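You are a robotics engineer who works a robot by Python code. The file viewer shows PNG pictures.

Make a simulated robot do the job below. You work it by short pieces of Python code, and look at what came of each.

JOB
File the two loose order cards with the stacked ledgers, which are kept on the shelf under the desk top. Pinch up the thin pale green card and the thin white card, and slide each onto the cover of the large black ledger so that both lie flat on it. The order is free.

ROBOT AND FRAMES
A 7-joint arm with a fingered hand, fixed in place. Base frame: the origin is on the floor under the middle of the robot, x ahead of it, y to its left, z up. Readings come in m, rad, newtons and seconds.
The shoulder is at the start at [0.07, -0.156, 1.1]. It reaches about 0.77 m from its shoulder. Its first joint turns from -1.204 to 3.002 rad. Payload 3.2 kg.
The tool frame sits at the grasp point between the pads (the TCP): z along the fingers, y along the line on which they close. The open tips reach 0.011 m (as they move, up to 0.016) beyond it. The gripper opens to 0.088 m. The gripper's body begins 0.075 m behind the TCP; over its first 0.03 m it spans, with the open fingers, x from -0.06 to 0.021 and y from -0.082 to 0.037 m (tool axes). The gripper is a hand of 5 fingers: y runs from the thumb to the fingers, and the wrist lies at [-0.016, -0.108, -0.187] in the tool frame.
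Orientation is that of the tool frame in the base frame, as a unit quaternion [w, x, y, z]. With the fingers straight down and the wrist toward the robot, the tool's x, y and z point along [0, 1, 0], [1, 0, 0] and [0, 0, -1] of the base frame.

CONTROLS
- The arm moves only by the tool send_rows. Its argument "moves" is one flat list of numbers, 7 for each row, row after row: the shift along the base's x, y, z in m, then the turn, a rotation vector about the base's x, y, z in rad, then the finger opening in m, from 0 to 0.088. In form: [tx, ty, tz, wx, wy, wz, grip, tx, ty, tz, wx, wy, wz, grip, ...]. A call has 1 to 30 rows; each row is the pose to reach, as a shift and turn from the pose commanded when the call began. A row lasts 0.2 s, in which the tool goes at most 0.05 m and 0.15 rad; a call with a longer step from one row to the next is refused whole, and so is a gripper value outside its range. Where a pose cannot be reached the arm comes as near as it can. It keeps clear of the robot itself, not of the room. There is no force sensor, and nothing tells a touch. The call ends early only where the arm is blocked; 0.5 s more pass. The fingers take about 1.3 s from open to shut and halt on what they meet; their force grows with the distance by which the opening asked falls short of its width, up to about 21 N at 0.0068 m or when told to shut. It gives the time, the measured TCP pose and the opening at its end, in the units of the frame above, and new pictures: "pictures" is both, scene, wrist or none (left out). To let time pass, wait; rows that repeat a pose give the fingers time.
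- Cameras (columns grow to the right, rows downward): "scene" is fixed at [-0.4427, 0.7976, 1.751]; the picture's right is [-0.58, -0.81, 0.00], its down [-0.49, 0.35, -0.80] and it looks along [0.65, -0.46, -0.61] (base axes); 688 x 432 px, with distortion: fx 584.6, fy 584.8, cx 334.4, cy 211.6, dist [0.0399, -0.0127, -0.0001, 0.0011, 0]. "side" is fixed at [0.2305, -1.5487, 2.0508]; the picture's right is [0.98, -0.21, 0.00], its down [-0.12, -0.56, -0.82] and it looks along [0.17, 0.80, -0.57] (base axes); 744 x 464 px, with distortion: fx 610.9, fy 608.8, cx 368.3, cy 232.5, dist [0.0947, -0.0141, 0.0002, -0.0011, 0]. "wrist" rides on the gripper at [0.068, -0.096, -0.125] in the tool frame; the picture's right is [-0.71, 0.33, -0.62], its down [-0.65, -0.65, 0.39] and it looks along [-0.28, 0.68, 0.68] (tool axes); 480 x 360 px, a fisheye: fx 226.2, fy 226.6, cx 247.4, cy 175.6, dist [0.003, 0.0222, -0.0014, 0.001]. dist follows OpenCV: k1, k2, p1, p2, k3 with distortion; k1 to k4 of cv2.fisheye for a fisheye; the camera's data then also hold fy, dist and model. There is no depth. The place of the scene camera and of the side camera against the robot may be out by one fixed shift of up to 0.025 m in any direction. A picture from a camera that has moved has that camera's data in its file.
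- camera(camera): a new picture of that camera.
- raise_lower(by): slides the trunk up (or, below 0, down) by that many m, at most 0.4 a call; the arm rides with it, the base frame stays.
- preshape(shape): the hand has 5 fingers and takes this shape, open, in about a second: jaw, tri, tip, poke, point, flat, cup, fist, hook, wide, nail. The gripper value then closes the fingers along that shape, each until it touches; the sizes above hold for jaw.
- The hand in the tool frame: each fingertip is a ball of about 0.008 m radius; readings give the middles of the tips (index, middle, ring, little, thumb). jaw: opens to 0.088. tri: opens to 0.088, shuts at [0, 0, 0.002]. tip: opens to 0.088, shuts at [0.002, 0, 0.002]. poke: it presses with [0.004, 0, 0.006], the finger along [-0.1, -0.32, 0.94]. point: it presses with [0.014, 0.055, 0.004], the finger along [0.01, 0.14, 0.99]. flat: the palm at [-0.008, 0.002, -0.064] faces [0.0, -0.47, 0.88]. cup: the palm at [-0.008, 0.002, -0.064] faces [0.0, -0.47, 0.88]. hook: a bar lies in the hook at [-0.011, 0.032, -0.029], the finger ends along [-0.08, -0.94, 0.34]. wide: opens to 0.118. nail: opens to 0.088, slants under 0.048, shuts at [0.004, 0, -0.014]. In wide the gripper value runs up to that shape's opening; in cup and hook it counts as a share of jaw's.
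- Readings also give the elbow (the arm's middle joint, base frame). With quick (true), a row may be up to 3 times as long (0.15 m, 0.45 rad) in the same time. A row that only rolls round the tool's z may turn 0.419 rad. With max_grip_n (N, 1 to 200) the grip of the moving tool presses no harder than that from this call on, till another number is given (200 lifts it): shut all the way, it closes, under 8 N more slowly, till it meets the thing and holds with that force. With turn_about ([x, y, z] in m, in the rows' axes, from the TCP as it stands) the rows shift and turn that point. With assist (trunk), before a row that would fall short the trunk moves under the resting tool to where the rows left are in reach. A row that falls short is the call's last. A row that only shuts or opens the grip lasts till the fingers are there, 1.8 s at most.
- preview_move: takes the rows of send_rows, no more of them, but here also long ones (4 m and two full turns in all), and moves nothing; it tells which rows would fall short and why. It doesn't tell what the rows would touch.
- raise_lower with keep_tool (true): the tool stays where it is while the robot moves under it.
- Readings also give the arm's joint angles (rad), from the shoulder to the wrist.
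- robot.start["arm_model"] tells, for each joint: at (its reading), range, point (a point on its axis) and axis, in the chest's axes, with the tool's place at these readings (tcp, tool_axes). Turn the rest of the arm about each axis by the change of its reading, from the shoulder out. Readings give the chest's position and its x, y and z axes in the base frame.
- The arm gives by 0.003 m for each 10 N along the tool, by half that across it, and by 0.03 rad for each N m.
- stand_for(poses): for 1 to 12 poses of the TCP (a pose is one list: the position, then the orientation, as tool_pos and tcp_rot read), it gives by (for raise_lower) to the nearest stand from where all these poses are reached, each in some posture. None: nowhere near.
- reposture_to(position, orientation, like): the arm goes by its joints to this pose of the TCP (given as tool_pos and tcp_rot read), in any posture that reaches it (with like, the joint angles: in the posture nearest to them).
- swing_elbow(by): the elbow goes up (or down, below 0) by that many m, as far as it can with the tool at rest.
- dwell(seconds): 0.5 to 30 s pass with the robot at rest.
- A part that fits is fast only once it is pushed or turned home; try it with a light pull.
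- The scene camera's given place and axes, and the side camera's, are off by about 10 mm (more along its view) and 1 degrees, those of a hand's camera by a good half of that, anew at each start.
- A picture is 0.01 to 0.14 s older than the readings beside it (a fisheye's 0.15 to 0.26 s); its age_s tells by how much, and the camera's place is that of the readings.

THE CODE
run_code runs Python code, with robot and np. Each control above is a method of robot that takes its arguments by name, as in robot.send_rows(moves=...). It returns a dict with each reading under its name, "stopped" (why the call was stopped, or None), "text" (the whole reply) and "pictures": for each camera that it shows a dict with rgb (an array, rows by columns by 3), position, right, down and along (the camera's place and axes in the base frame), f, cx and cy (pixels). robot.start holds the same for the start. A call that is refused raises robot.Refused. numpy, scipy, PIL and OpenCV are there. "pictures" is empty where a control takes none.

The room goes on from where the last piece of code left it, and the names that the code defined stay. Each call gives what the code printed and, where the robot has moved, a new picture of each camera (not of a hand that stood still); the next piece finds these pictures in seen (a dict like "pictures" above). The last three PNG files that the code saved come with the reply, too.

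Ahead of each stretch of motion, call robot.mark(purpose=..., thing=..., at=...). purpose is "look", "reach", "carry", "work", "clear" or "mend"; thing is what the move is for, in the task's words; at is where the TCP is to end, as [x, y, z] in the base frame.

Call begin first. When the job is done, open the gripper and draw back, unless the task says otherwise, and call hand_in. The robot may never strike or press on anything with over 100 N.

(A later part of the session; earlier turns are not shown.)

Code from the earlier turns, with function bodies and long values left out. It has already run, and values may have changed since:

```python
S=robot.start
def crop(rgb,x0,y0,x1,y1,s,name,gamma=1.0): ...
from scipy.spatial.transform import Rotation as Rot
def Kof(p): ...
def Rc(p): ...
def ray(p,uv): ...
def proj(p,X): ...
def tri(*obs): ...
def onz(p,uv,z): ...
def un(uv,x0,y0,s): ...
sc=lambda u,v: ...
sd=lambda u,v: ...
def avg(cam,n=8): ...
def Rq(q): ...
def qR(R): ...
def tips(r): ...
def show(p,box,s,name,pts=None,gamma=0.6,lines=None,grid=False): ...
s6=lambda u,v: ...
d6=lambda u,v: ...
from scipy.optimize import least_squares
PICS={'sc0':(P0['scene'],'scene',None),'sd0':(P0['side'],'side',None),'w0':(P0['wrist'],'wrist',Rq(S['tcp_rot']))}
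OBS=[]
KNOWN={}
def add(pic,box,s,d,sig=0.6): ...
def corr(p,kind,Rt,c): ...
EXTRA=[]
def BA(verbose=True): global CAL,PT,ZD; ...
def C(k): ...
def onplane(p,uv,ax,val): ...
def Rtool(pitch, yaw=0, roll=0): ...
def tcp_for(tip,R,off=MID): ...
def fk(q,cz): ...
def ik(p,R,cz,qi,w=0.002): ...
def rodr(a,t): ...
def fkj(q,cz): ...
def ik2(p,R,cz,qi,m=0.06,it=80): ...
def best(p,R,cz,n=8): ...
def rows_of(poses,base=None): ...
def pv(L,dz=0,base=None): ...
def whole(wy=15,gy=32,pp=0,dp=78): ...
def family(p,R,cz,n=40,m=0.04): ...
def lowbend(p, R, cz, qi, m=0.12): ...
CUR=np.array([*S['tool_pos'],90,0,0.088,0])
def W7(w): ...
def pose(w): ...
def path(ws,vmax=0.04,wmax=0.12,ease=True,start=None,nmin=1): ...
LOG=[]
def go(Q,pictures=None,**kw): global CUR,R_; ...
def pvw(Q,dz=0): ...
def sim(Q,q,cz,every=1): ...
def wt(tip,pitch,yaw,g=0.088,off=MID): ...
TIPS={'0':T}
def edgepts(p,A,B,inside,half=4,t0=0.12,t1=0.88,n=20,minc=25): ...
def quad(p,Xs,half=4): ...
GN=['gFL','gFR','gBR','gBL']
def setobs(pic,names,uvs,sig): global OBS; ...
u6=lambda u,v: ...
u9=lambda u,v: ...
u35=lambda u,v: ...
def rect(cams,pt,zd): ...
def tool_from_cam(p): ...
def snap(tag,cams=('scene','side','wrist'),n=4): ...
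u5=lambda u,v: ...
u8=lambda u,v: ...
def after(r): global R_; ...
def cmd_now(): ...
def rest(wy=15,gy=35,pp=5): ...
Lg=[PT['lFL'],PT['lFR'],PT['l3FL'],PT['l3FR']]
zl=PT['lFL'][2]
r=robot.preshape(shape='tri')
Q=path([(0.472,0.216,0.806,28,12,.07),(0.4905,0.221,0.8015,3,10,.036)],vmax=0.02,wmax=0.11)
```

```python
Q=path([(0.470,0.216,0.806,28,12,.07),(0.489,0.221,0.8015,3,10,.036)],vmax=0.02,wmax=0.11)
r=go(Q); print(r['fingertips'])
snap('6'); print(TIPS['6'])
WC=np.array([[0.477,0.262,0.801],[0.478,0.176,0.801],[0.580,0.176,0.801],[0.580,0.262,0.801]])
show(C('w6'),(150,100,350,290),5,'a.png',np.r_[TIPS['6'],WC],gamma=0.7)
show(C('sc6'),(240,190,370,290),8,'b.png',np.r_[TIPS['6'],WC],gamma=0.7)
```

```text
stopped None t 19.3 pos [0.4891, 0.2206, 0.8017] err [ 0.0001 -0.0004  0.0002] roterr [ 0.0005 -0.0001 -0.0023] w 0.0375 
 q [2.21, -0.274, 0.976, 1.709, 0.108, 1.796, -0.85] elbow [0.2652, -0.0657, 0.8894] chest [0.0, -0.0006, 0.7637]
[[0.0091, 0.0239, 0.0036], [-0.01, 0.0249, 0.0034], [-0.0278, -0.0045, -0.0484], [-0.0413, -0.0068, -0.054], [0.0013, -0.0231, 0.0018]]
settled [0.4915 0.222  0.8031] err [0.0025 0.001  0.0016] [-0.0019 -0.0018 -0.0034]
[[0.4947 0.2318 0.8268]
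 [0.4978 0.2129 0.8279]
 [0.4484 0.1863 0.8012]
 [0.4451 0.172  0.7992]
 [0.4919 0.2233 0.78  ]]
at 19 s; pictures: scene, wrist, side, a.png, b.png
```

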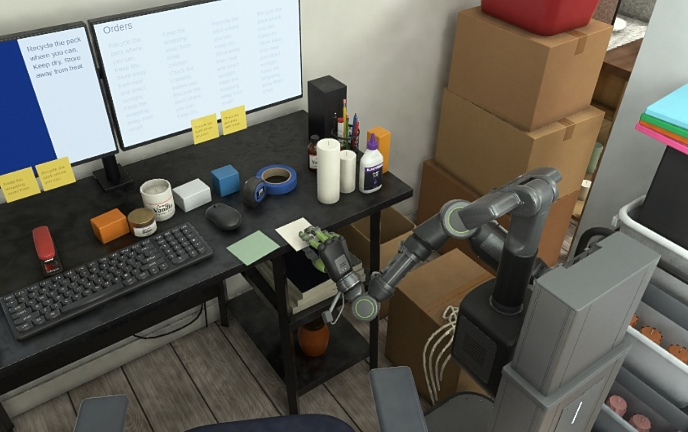

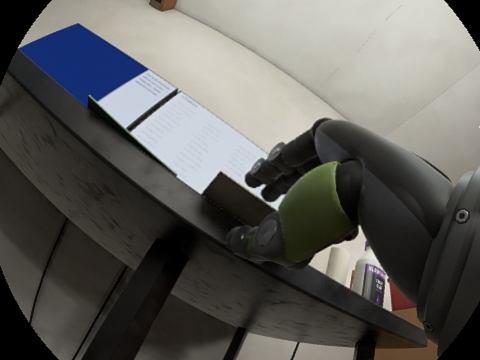

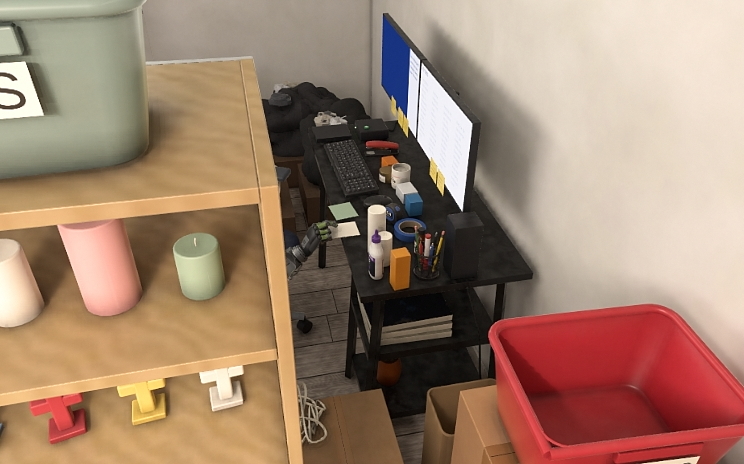

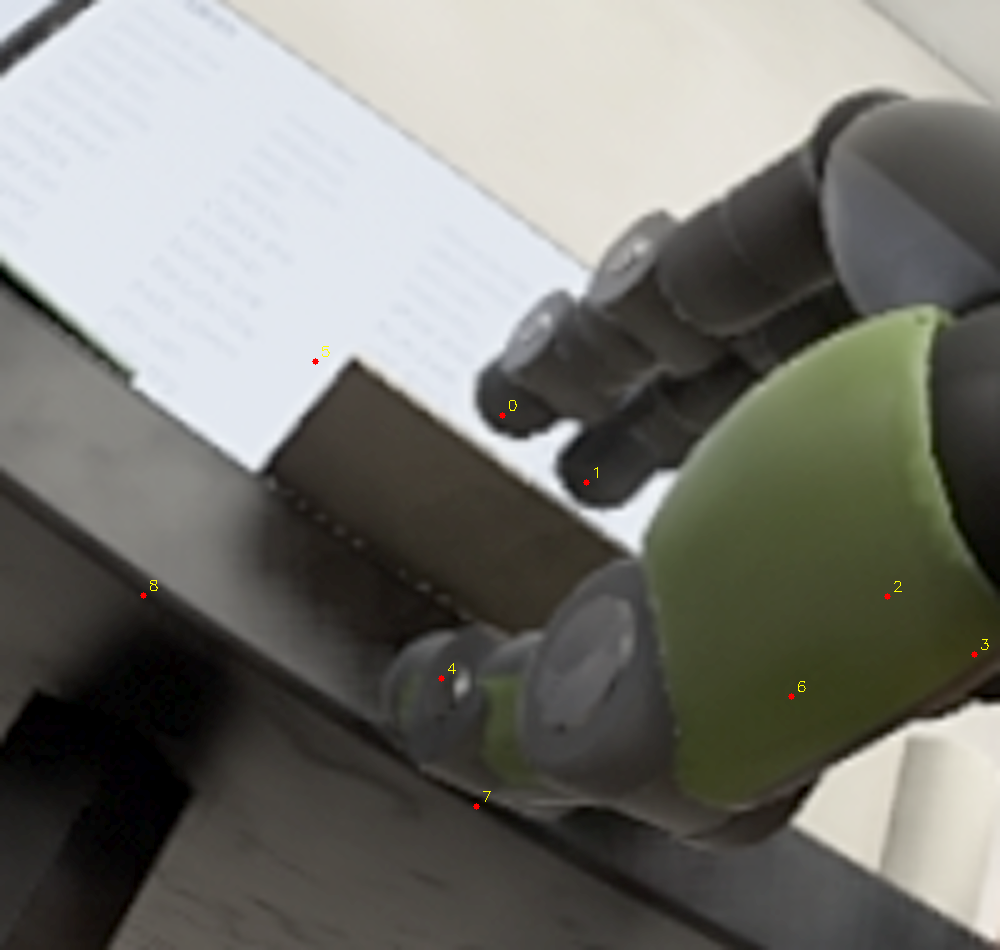

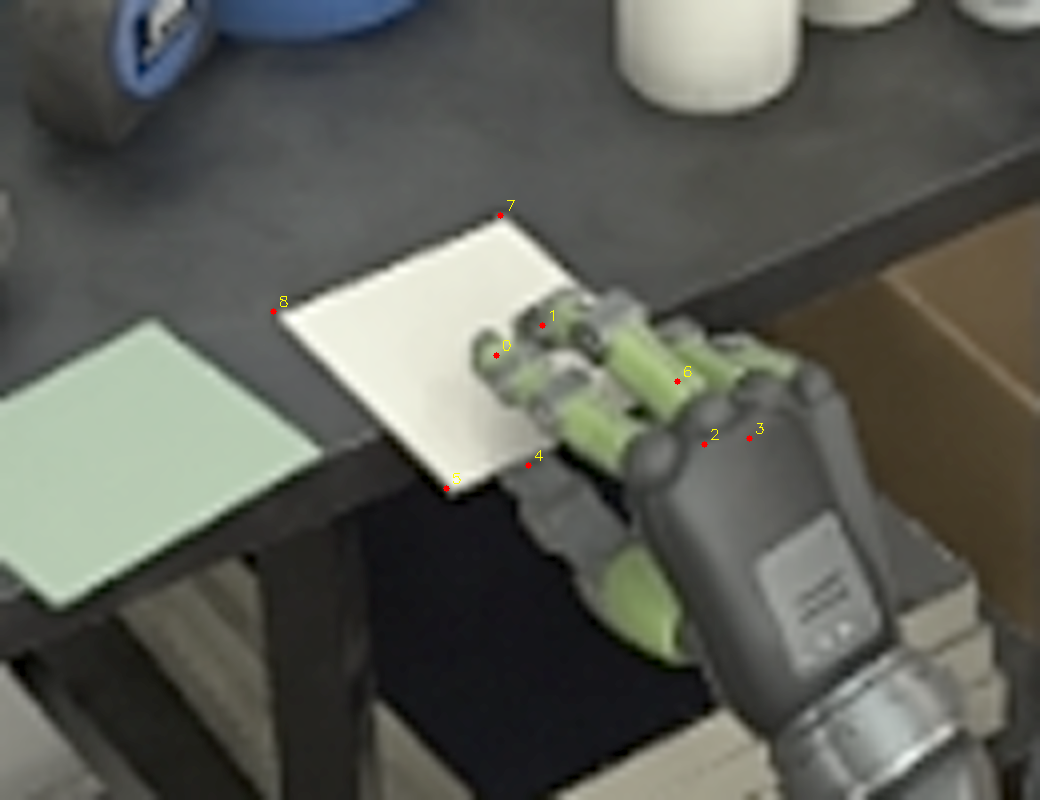

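```python
print(onz(C('w6'),un((353,357),150,100,5),0.801), onz(C('w6'),un((258,472),150,100,5),0.800))
w=CUR.copy(); w[5]=0
r=go([w],max_grip_n=12); print(r['fingertips'])
snap('7',('scene','wrist')); print(TIPS['7'])
show(C('w7'),(150,100,350,290),5,'a.png',TIPS['7'],gamma=0.6)
show(C('sc7'),(240,190,370,290),8,'b.png',np.r_[TIPS['7'],WC],gamma=0.7)
```

```text
[0.4715 0.2585 0.801 ] [0.5078 0.2589 0.8   ]
stopped None t 21.7 pos [0.4891, 0.2205, 0.8016] err [ 0.0001 -0.0005  0.0001] roterr [ 0.0004  0.0019 -0.0003] w 0.0001 
 q [2.211, -0.274, 0.976, 1.71, 0.108, 1.794, -0.852] elbow [0.2652, -0.0657, 0.8894] chest [0.0, -0.0006, 0.7637]
[[0.0098, 0.0081, 0.0007], [-0.01, 0.0083, 0.0036], [-0.0277, -0.0039, -0.0466], [-0.0422, -0.007, -0.0535], [0.0001, -0.0098, 0.0034]]
settled [0.4915 0.2219 0.8029] err [0.0025 0.0009 0.0014] [-0.0028 -0.0002 -0.0033]
[[0.4909 0.2318 0.811 ]
 [0.4972 0.2128 0.8111]
 [0.4502 0.1867 0.8016]
 [0.4457 0.1712 0.7989]
 [0.4943 0.2225 0.793 ]]
at 22 s; pictures: scene, wrist, side, a.png, b.png
```

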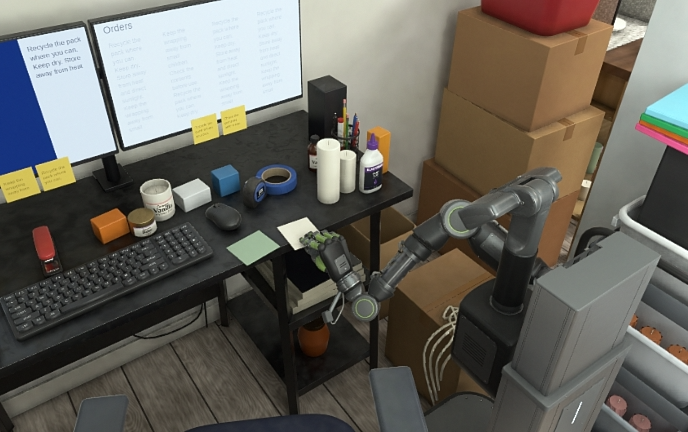

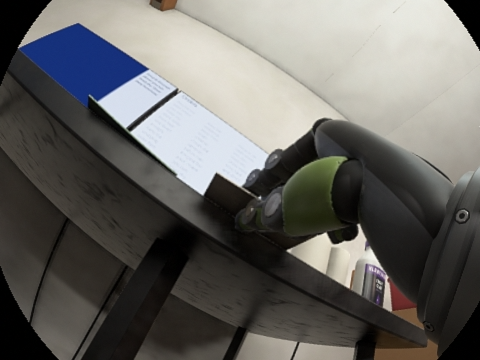

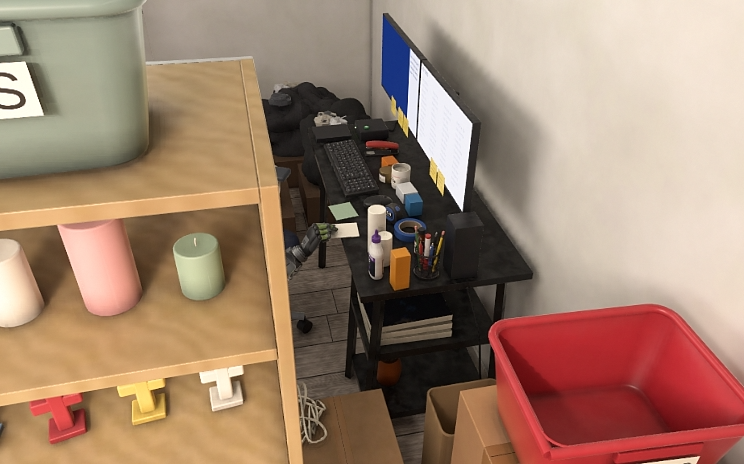

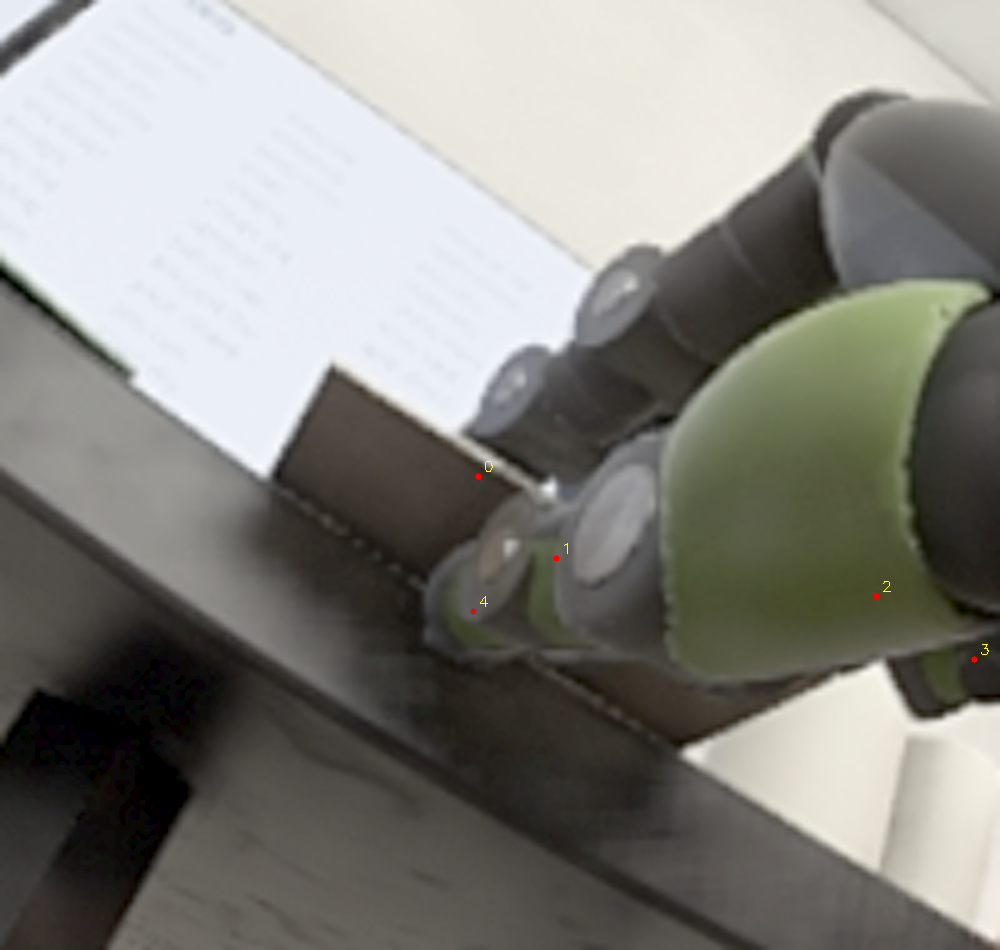

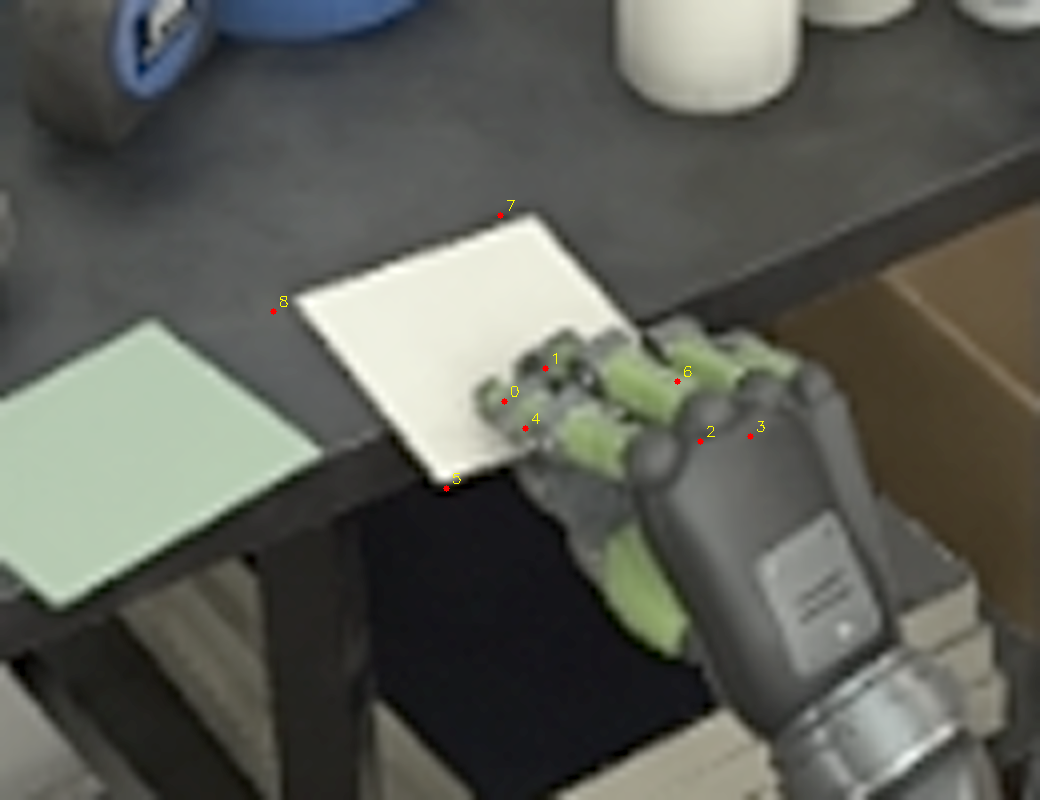

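```python
robot.mark(purpose='carry',thing='thin white card',at=[0.55,0.03,0.54])
Q=path([(0.4885,0.2205,0.811,3,10,0),(0.48,0.214,0.822,3,10,0)],vmax=0.012)
print(len(Q),pvw(Q))
r=go(Q); print(r['fingertips'])
snap('8'); print(TIPS['8'])
show(C('w8'),(120,120,350,320),4.5,'a.png',TIPS['8'],gamma=0.6)
show(C('sc8'),(250,190,360,280),9,'b.png',TIPS['8'],gamma=0.7)
show(C('sd8'),(305,195,385,255),12,'c.png',TIPS['8'],gamma=0.7)
```

```text
4 every row is in reach
fingertips at the last pose, as now bent (base frame): [[0.48, 0.224, 0.83], [0.486, 0.205, 0.83], [0.439, 0.178, 0.821], [0.435, 0.163, 0.818], [0.483, 0.214, 0.812]]
stopped None t 23.0 pos [0.4793, 0.2134, 0.8218] err [-0.0007 -0.0006 -0.0002] roterr [-0.0006  0.0008 -0.0032] w 0.0001 
 q [2.258, -0.211, 1.026, 1.785, 0.112, 1.796, -0.888] elbow [0.2636, -0.0772, 0.9013] chest [0.0016, -0.0011, 0.7626]
[[0.009, 0.0063, 0.0014], [-0.01, 0.006, 0.0035], [-0.0286, -0.0043, -0.0531], [-0.0409, -0.0067, -0.0586], [0.0008, -0.0057, 0.0026]]
settled [0.4823 0.215  0.8218] err [ 0.0023  0.001  -0.0002] [-0.0042 -0.0013 -0.0028]
[[0.4825 0.2242 0.828 ]
 [0.4878 0.2059 0.8276]
 [0.4347 0.1777 0.8204]
 [0.4313 0.1647 0.8183]
 [0.4844 0.2162 0.8159]]
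at 23 s; pictures: scene, wrist, side, a.png, b.png, c.png
```

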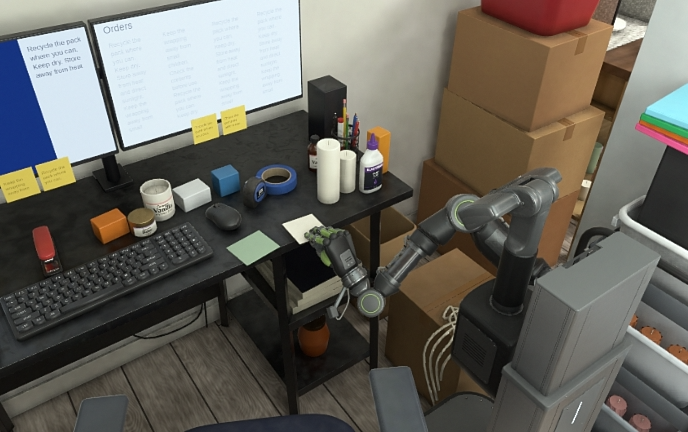

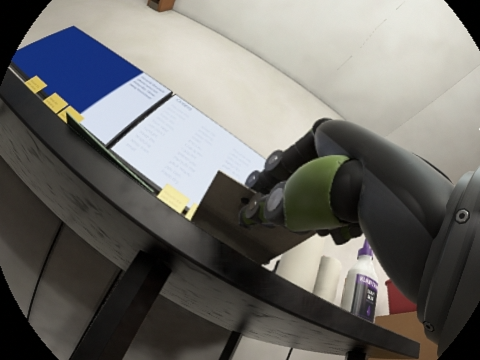

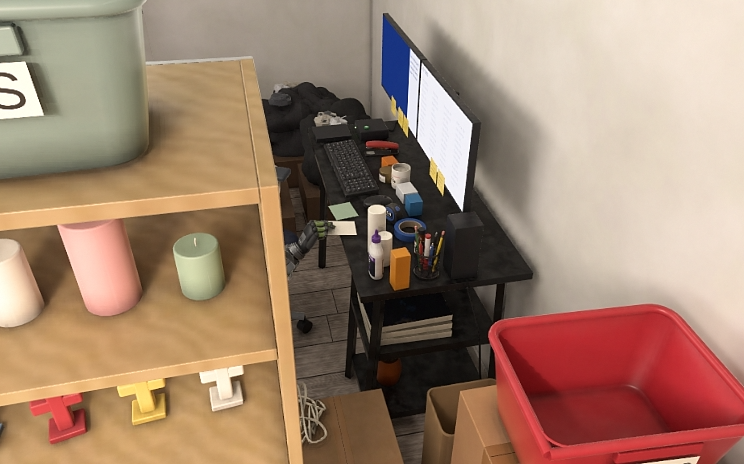

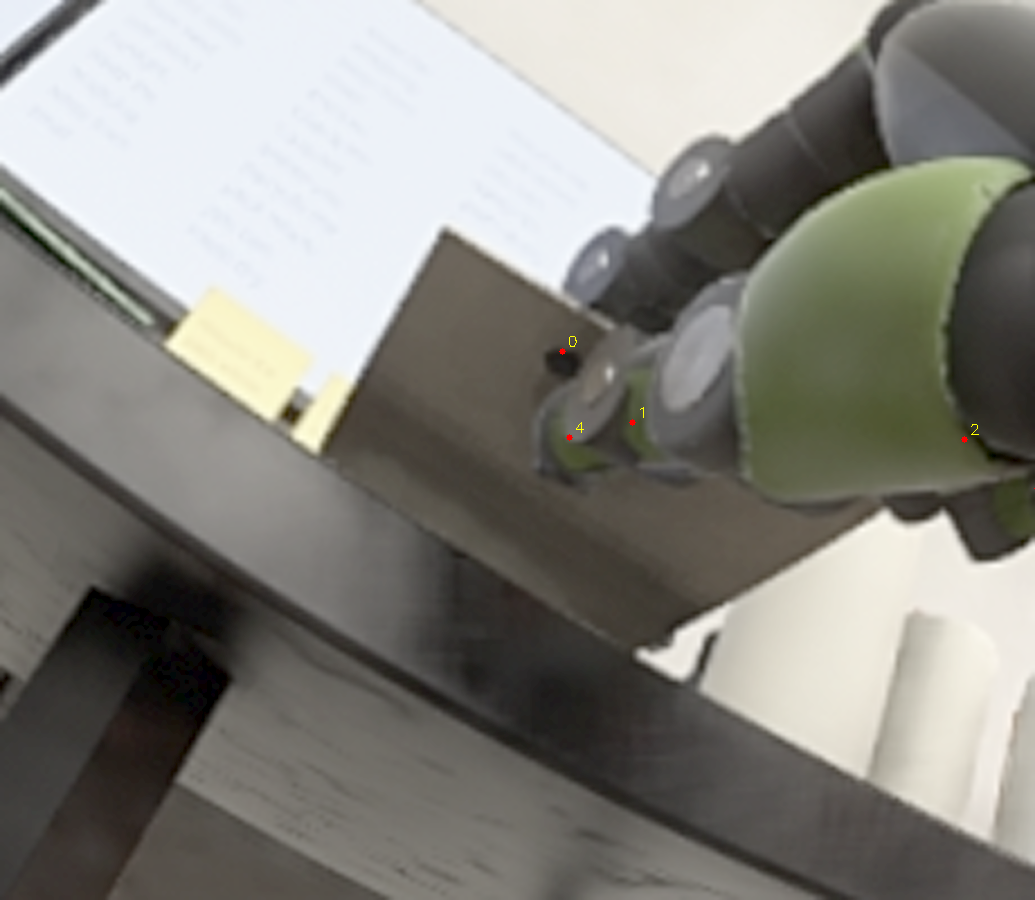

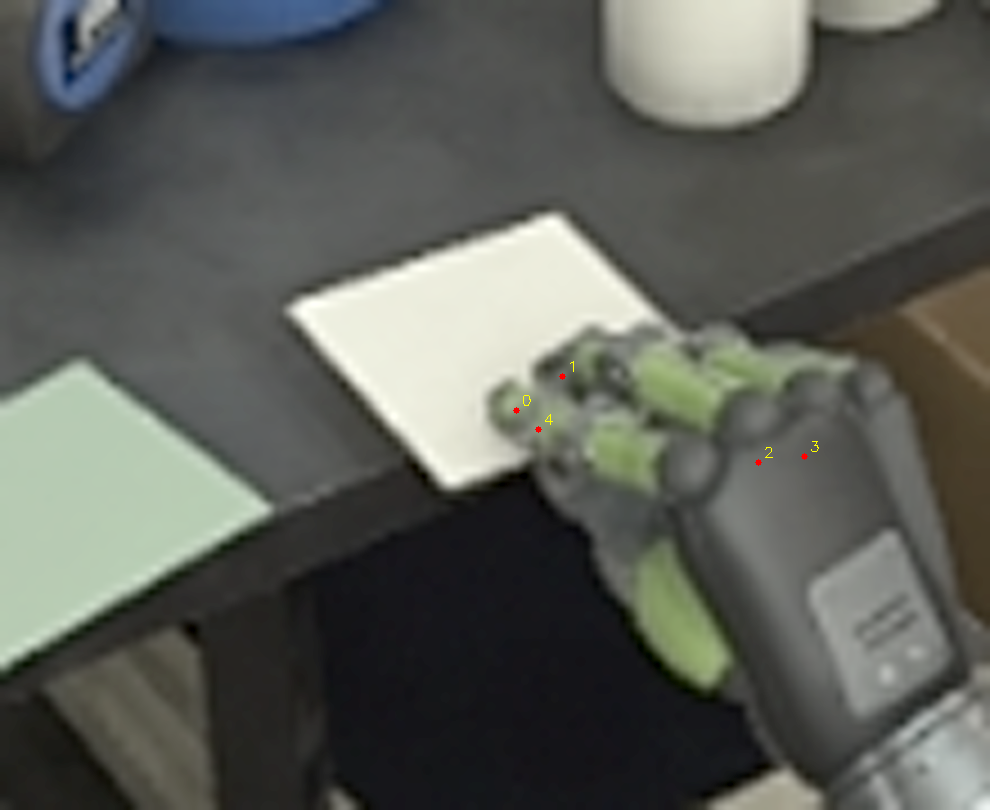

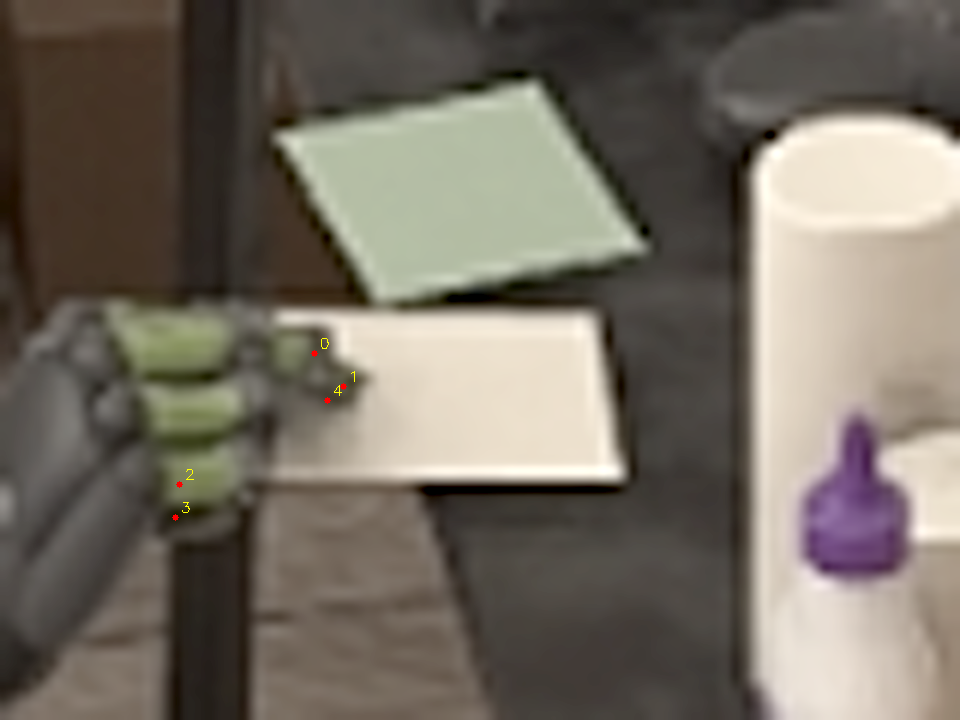

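```python
def fitcard(size,obs,lineobs,x0):
    # corners FL,FR,BR,BL ; size=(depth,width)
    L=np.array([[-1,1,0],[-1,-1,0],[1,-1,0],[1,1,0]])*np.array([size[0]/2,size[1]/2,0])
    def cor(x): return x[:3]+L@Rot.from_euler('ZYX',x[3:]).as_matrix().T
    def res(x):
        X=cor(x); r=[]
        for p,i,uv,s in obs: r+=list((proj(p,X[i])[0]-uv)/s)
        for p,i,j,uv,s in lineobs:
            o,d=ray(p,uv); n=np.cross(X[i]-o,X[j]-o); r.append(n@d/np.linalg.norm(n)*p['f']/s)
        return np.array(r)
    so=least_squares(res,x0,x_scale=0.01); print('centre',so.x[:3],'yaw,pitch,roll',np.degrees(so.x[3:]).round(1),'res',so.fun.round(1)); return cor(so.x),so.x
f9=lambda u,v:np.array(un((u,v),250,190,9)); f12=lambda u,v:np.array(un((u,v),305,195,12)); f45=lambda u,v:np.array(un((u,v),120,120,4.5))
cs,cd,cw=C('sc8'),C('sd8'),C('w8')
X,x=fitcard((0.1023,0.0862),[(cs,0,f9(447,493),.5),(cs,3,f9(286,308),.5),(cs,2,f9(557,210),.5),(cd,3,f12(597,310),.5),(cd,2,f12(627,484),.5),(cw,0,f45(445,229),2)],
 [(cs,1,2,f9(670,328),.5),(cd,0,3,f12(285,310),.5),(cd,1,2,f12(280,482),.5),(cw,0,3,f45(325,455),2),(cw,0,1,f45(605,322),2),(cw,1,2,f45(880,510),2),(cw,1,2,f45(680,627),2)],np.array([0.52,0.21,0.82,0,0,0]))
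print(X); pt,Rt=pose(CUR)[:2]; WH=(X-pt)@Rt; print('in tool',WH)
```

```text
centre [0.5155 0.206  0.8197] yaw,pitch,roll [-5.6  4.9 -0.1] res [ 1.  -0.9  0.2 -0.7  0.1  0.7 -0.3  0.7 -0.3 -0.8 -1.  -0.6 -0.3 -0.7  0.2 -1.3 -0.7 -0.   0.2]
[[0.469  0.2539 0.824 ]
 [0.4605 0.1681 0.8241]
 [0.562  0.1581 0.8154]
 [0.5704 0.2439 0.8153]]
in tool [[ 0.0412  0.0018 -0.004 ]
 [-0.0418  0.0007 -0.0272]
 [-0.0693 -0.0028  0.0713]
 [ 0.0137 -0.0017  0.0945]]
at 23 s; pictures: none, as the robot has not moved
```

```python
Q=path([(0.438,0.187,0.824,3,12,0),(0.404,0.14,0.80,3,14,0),(0.402,0.095,0.735,3,15,0),(0.428,0.042,0.61,2,17,0),(0.46,0.03,0.56,1,17,0)],vmax=0.035)
for w in Q:
    p,R,_=pose(w); X=p+WH@R.T; print(w[:5].round(3),'card xmax %.3f z %.3f..%.3f'%(X[:,0].max(),X[:,2].min(),X[:,2].max()))
nxt=[W7(w) for w in[(0.553,0.03,0.54,0,17,0),(0.545,0.03,0.545,30,10,.06),wt([0.59,0.026,0.546],65,3),wt([0.64,0.026,0.546],65,3)]]
print(pvw(Q+nxt))
sim(Q+nxt,np.array(R_['joint angles']),0.7636,2)
```

```text
[ 0.463  0.205  0.823  3.    10.756] card xmax 0.553 z 0.817..0.826
[ 0.436  0.185  0.824  3.    12.104] card xmax 0.525 z 0.817..0.826
[ 0.414  0.161  0.815  3.    13.248] card xmax 0.503 z 0.808..0.817
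[ 0.404  0.135  0.796  3.    14.128] card xmax 0.492 z 0.789..0.798
[ 0.402  0.114  0.769  3.    14.574] card xmax 0.490 z 0.762..0.771
[ 0.402  0.097  0.739  3.    14.936] card xmax 0.490 z 0.733..0.741
[ 0.404  0.082  0.709  2.936 15.476] card xmax 0.491 z 0.703..0.711
[ 0.409  0.067  0.678  2.734 16.112] card xmax 0.496 z 0.672..0.680
[ 0.416  0.055  0.648  2.439 16.674] card xmax 0.504 z 0.642..0.650
[ 0.426  0.044  0.617  2.083 16.987] card xmax 0.514 z 0.611..0.619
[ 0.44   0.036  0.587  1.615 17.   ] card xmax 0.528 z 0.582..0.589
[ 0.454  0.031  0.568  1.191 17.   ] card xmax 0.542 z 0.564..0.570
[ 0.46  0.03  0.56  1.   17.  ] card xmax 0.548 z 0.556..0.562
every row is in reach
fingertips at the last pose, as now bent (base frame): [[0.598, 0.044, 0.529], [0.599, 0.025, 0.526], [0.567, 0.005, 0.573], [0.563, -0.008, 0.576], [0.587, 0.034, 0.522]]
0 [ 0.463  0.205  0.823  3.    10.756] 0.0 [ 2.28 -0.18  1.04  1.87  0.11  1.84 -0.88]
2 [ 0.414  0.161  0.815  3.    13.248] 0.0001 [ 2.54 -0.18  0.99  2.18  0.31  1.95 -0.65]
4 [ 0.402  0.114  0.769  3.    14.574] 0.0115 [ 2.75 -0.34  0.86  2.36  0.52  1.95 -0.25]
6 [ 0.404  0.082  0.709  2.936 15.476] 0.043 [ 2.65 -0.34  0.72  2.43  0.41  1.95 -0.16]
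8 [ 0.416  0.055  0.648  2.439 16.674] 0.0703 [ 2.43 -0.34  0.5   2.35  0.23  1.95 -0.12]
10 [ 0.44   0.036  0.587  1.615 17.   ] 0.0847 [ 2.11 -0.34  0.3   2.1   0.07  1.95 -0.11]
12 [ 0.46  0.03  0.56  1.   17.  ] 0.082 [ 1.92 -0.34  0.2   1.9   0.02  1.95 -0.1 ]
14 [ 0.545  0.03   0.545 30.    10.   ] 0.0 [ 1.81  0.18  0.55  1.9  -0.23  1.61 -0.57]
16 [ 0.591  0.034  0.526 65.     3.   ] 0.0001 [ 2.    0.22  0.73  1.74  0.52  0.93 -0.97]
at 23 s; pictures: scene, wrist, side
```

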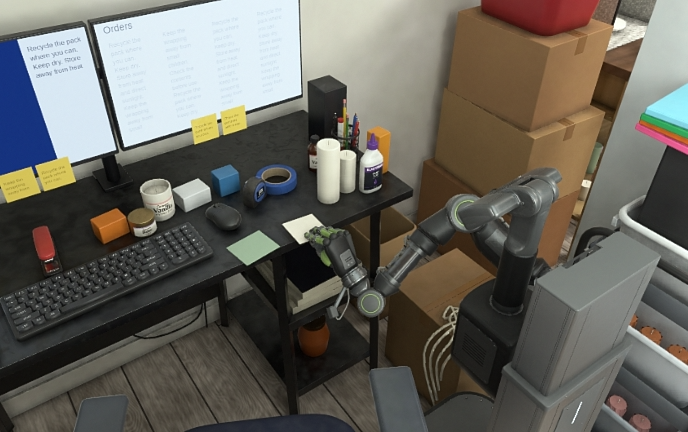

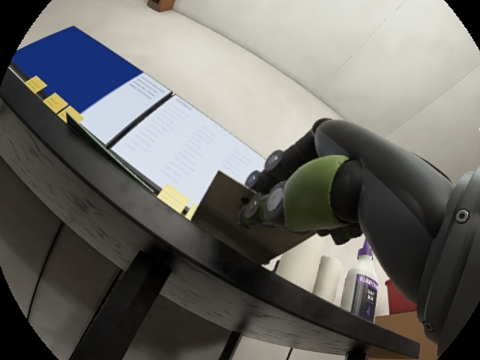

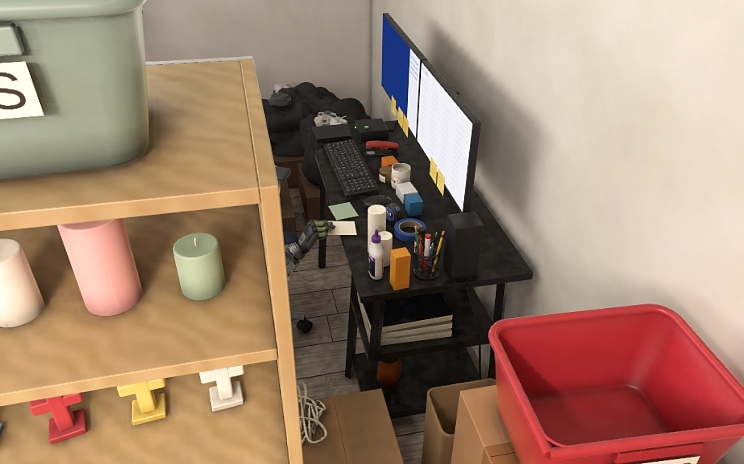

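```python
for dp in (-10,-20,-30):
    Qx=[w+np.array([0,0,0,dp*min(1,(i+1)/4),0,0,0]) for i,w in enumerate(Q)]
    print(dp,pvw(Qx)[:200])
for i in (3,6,9,12):
    p,R,_=pose(Q[i]); ss=[q for q in family(p,R,0.7636,50) if q[5]>0]; ss.sort(key=lambda q:fkj(q,.7636)[2][3][2]); print(i)
    for q in ss[::max(1,len(ss)//5)]+ss[-1:]: print('   ',q.round(2),fkj(q,.7636)[2][3].round(2))
```

```text
-10 every row is in reach
fingertips at the last pose, as now bent (base frame): [[0.457, 0.038, 0.567], [0.465, 0.021, 0.566], [0.419, -0.012, 0.548], [0.418, -0.026, 0.544], [0.463, 0.031, 0.554]]
-20 every row is in reach
fingertips at the last pose, as now bent (base frame): [[0.456, 0.038, 0.567], [0.464, 0.021, 0.567], [0.422, -0.011, 0.539], [0.422, -0.025, 0.535], [0.464, 0.031, 0.555]]
-30 every row is in reach
fingertips at the last pose, as now bent (base frame): [[0.455, 0.038, 0.567], [0.463, 0.02, 0.567], [0.426, -0.01, 0.531], [0.427, -0.023, 0.526], [0.465, 0.031, 0.556]]
3
    [ 0.72  0.32  1.83  2.29 -1.2   1.24 -1.89] [ 0.24 -0.21  0.59]
    [ 0.75  0.33  1.81  2.29 -1.19  1.27 -1.88] [ 0.24 -0.21  0.59]
    [ 1.73  0.28  1.24  2.29 -0.61  1.89 -1.39] [ 0.31 -0.2   0.8 ]
    [ 1.9   0.22  1.15  2.29 -0.46  1.97 -1.26] [ 0.31 -0.19  0.83]
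    [ 2.73 -0.31  0.92  2.29  0.5   1.95 -0.37] [ 0.18 -0.06  0.97]
    [ 2.73 -0.31  0.92  2.29  0.5   1.95 -0.37] [ 0.18 -0.06  0.97]
6
    [-0.63 -0.17  2.49  2.32  2.82  0.33 -0.21] [-0.05 -0.1   0.55]
    [ 0.7   0.67  1.64  2.32 -1.42  1.31 -1.51] [ 0.21 -0.29  0.6 ]
    [ 0.93  0.66  1.46  2.32 -1.32  1.46 -1.48] [ 0.24 -0.29  0.63]
    [ 1.55  0.46  0.98  2.32 -0.97  1.89 -1.28] [ 0.3  -0.25  0.74]
    [ 1.59  0.43  0.95  2.32 -0.94  1.92 -1.25] [ 0.31 -0.24  0.75]
    [ 1.62  0.42  0.93  2.32 -0.91  1.94 -1.24] [ 0.31 -0.24  0.76]
    [ 1.64  0.4   0.92  2.32 -0.89  1.96 -1.22] [ 0.31 -0.23  0.76]
    [ 1.64  0.4   0.92  2.32 -0.89  1.96 -1.22] [ 0.31 -0.23  0.76]
9
    [-0.33  0.32  2.51  2.07 -2.54  0.67 -0.68] [ 0.01 -0.22  0.53]
    [-0.14  0.52  2.33  2.07 -2.2   0.83 -0.91] [ 0.06 -0.26  0.54]
    [ 0.56  0.77  1.63  2.07 -1.68  1.3  -1.11] [ 0.18 -0.31  0.6 ]
    [ 0.77  0.77  1.42  2.07 -1.57  1.43 -1.12] [ 0.21 -0.31  0.62]
    [ 1.35  0.55  0.85  2.07 -1.22  1.85 -1.05] [ 0.28 -0.27  0.7 ]
    [ 1.35  0.55  0.84  2.07 -1.22  1.85 -1.05] [ 0.28 -0.27  0.7 ]
    [ 1.42  0.48  0.77  2.07 -1.15  1.92 -1.02] [ 0.29 -0.26  0.71]
    [ 1.42  0.48  0.77  2.07 -1.15  1.92 -1.02] [ 0.29 -0.26  0.71]
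12
    [ 0.18  0.61  2.06  1.78 -2.05  1.1  -0.8 ] [ 0.12 -0.28  0.55]
    [ 0.5   0.69  1.7   1.78 -1.8   1.31 -0.88] [ 0.17 -0.29  0.58]
    [ 1.    0.62  1.12  1.78 -1.45  1.65 -0.9 ] [ 0.25 -0.28  0.64]
    [ 1.1   0.58  1.01  1.78 -1.37  1.72 -0.89] [ 0.26 -0.27  0.65]
    [ 1.19  0.52  0.9   1.78 -1.29  1.8  -0.87] [ 0.27 -0.26  0.66]
    [ 1.26  0.47  0.81  1.78 -1.21  1.87 -0.84] [ 0.28 -0.25  0.68]
    [ 1.26  0.47  0.81  1.78 -1.21  1.87 -0.84] [ 0.28 -0.25  0.68]
at 23 s; pictures: scene, wrist, side
```

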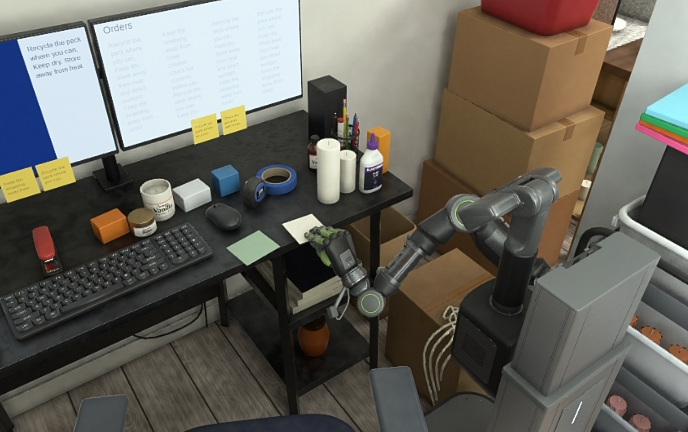

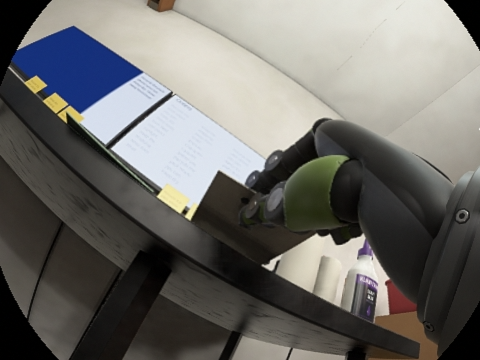

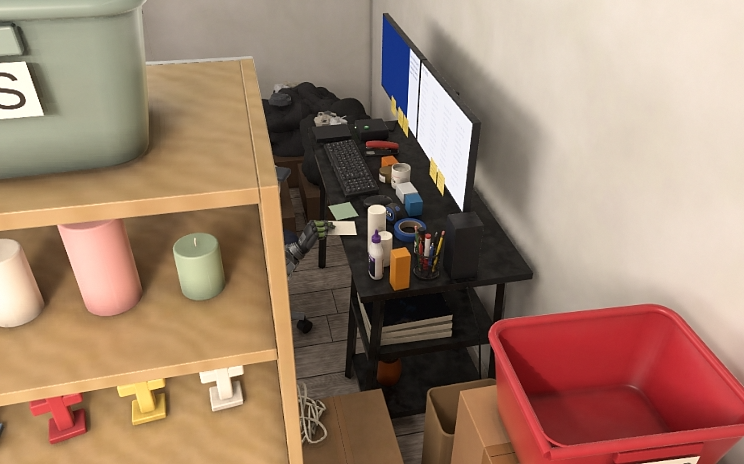

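```python
r=go(Q); print(r['fingertips'])
snap('9'); print(TIPS['9'])
p,R,_=pose(CUR); X=p+WH@R.T
Lg=[PT['lFL'],PT['lFR'],PT['l3FL'],PT['l3FR'],PT['sFL'],PT['sFR']]
show(C('w9'),(0,60,420,360),2.8,'a.png',np.r_[X,Lg],gamma=0.5)
show(C('sc9'),(270,220,400,340),8,'b.png',np.r_[X,Lg,TIPS['9'][:2]],gamma=0.6)
```

```text
stopped None t 27.6 pos [0.4596, 0.0319, 0.5611] err [-0.0004  0.0019  0.0011] roterr [ 0.0067 -0.0003  0.0023] w 0.0001 
 q [0.956, 0.641, 1.173, 1.782, -1.484, 1.614, -0.901] elbow [0.2402, -0.2827, 0.631] chest [0.0005, -0.0004, 0.762]
[[0.0087, 0.0047, -0.0007], [-0.0085, 0.0054, 0.0028], [-0.0281, -0.0013, -0.0554], [-0.0419, -0.0051, -0.0615], [-0.0004, -0.0065, 0.0019]]
settled [0.4626 0.033  0.5627] err [0.0026 0.003  0.0027] [0.0048 0.0002 0.0008]
[[ 0.4594  0.0412  0.5674]
 [ 0.4678  0.0257  0.568 ]
 [ 0.4178 -0.0101  0.5622]
 [ 0.416  -0.025   0.5584]
 [ 0.4644  0.0332  0.5562]]
at 28 s; pictures: scene, wrist, side, a.png, b.png
```

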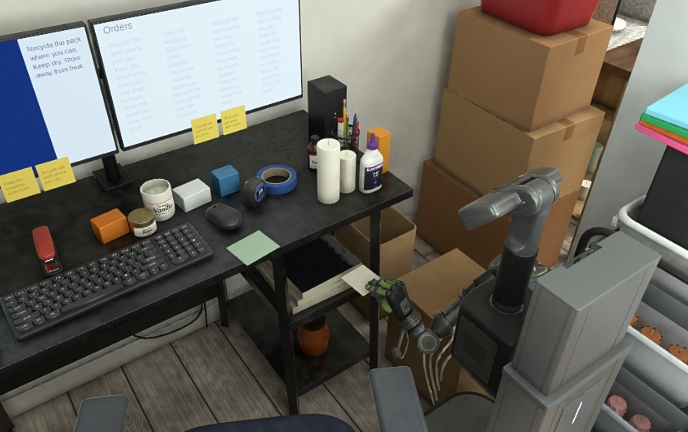

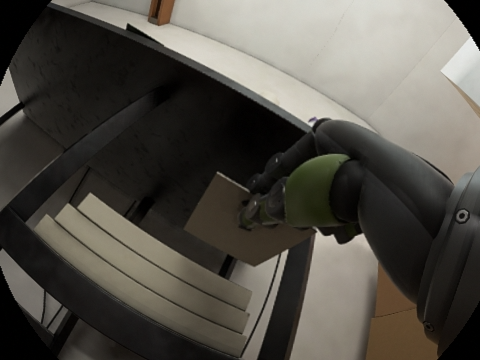

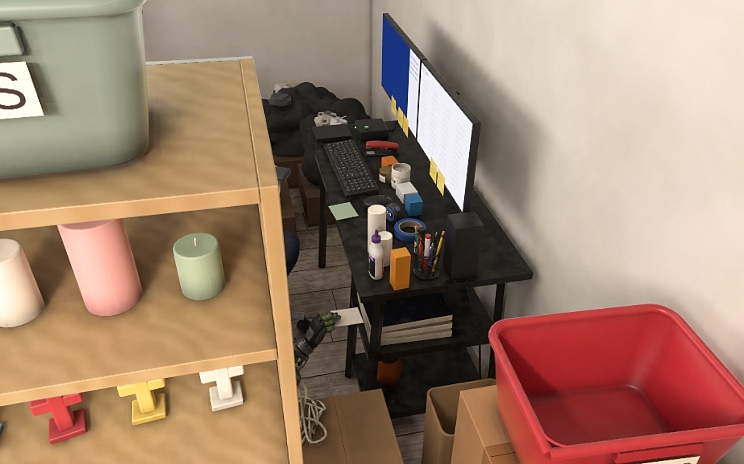

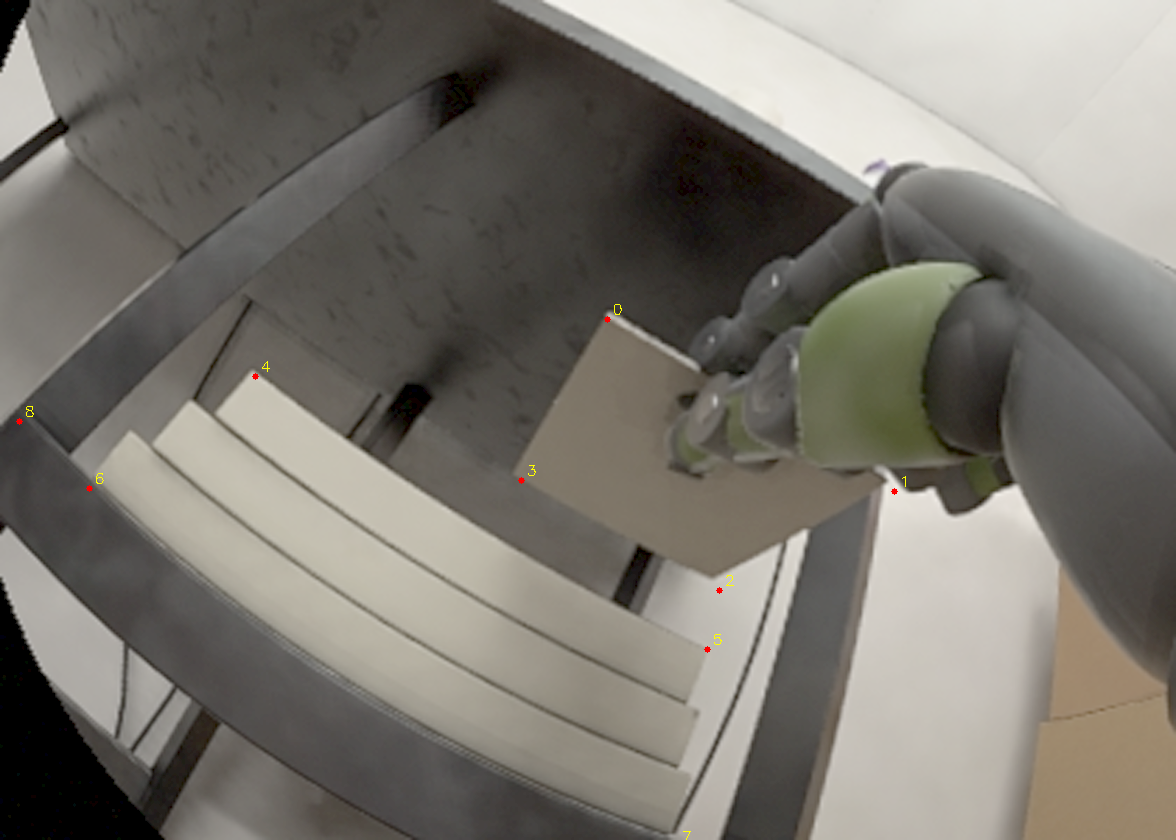

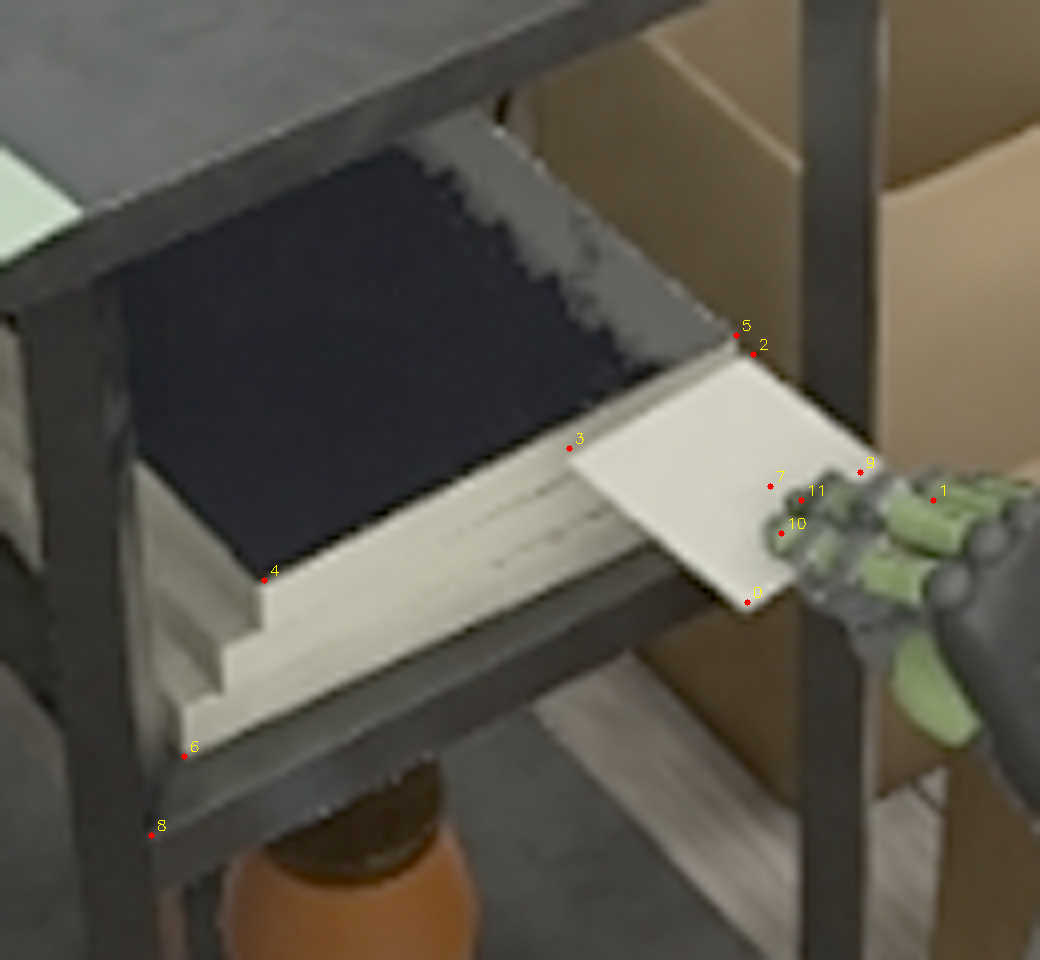

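```python
prs=[('w1',LOG[0][1]),('w2',LOG[1][1]),('w3',LOG[2][1]),('w4',LOG[3][1]),('w6',LOG[5][1]),('w7',LOG[6][1]),('w8',LOG[7][1]),('w9',LOG[8][1])]
MRs=[Rc(PICS[k][0])@Rq(r['tcp_rot']) for k,r in prs]; MR=Rot.from_matrix(MRs).mean().as_matrix()
MTs=np.array([(Rc(PICS[k][0]).T@MR).T@(PICS[k][0]['position']-np.array(r['tool_pos'])) for k,r in prs]); print(MTs.mean(0),MTs.std(0))
MT=np.array([0.068,-0.096,-0.125])
for tag in '012':
    p,R=tool_from_cam(PICS['w'+tag][0]); TIPS[tag]=p+np.array(S['fingertips'])@R.T
for i in range(5): KNOWN['t%d'%i]=TIPS['0'][i]
for tag in '12': KNOWN['t0_'+tag]=TIPS[tag][0];KNOWN['t4_'+tag]=TIPS[tag][4]
show(C('w9'),(20,175,120,255),10,'a.png',gamma=0.6)
show(C('w9'),(175,160,335,350),5.5,'b.png',gamma=0.6)
show(C('sd9'),(315,290,395,350),12,'c.png',gamma=0.6)
```

```text
[ 0.0675 -0.095  -0.1248] [0.0005 0.0006 0.0009]
at 28 s; pictures: a.png, b.png, c.png
```

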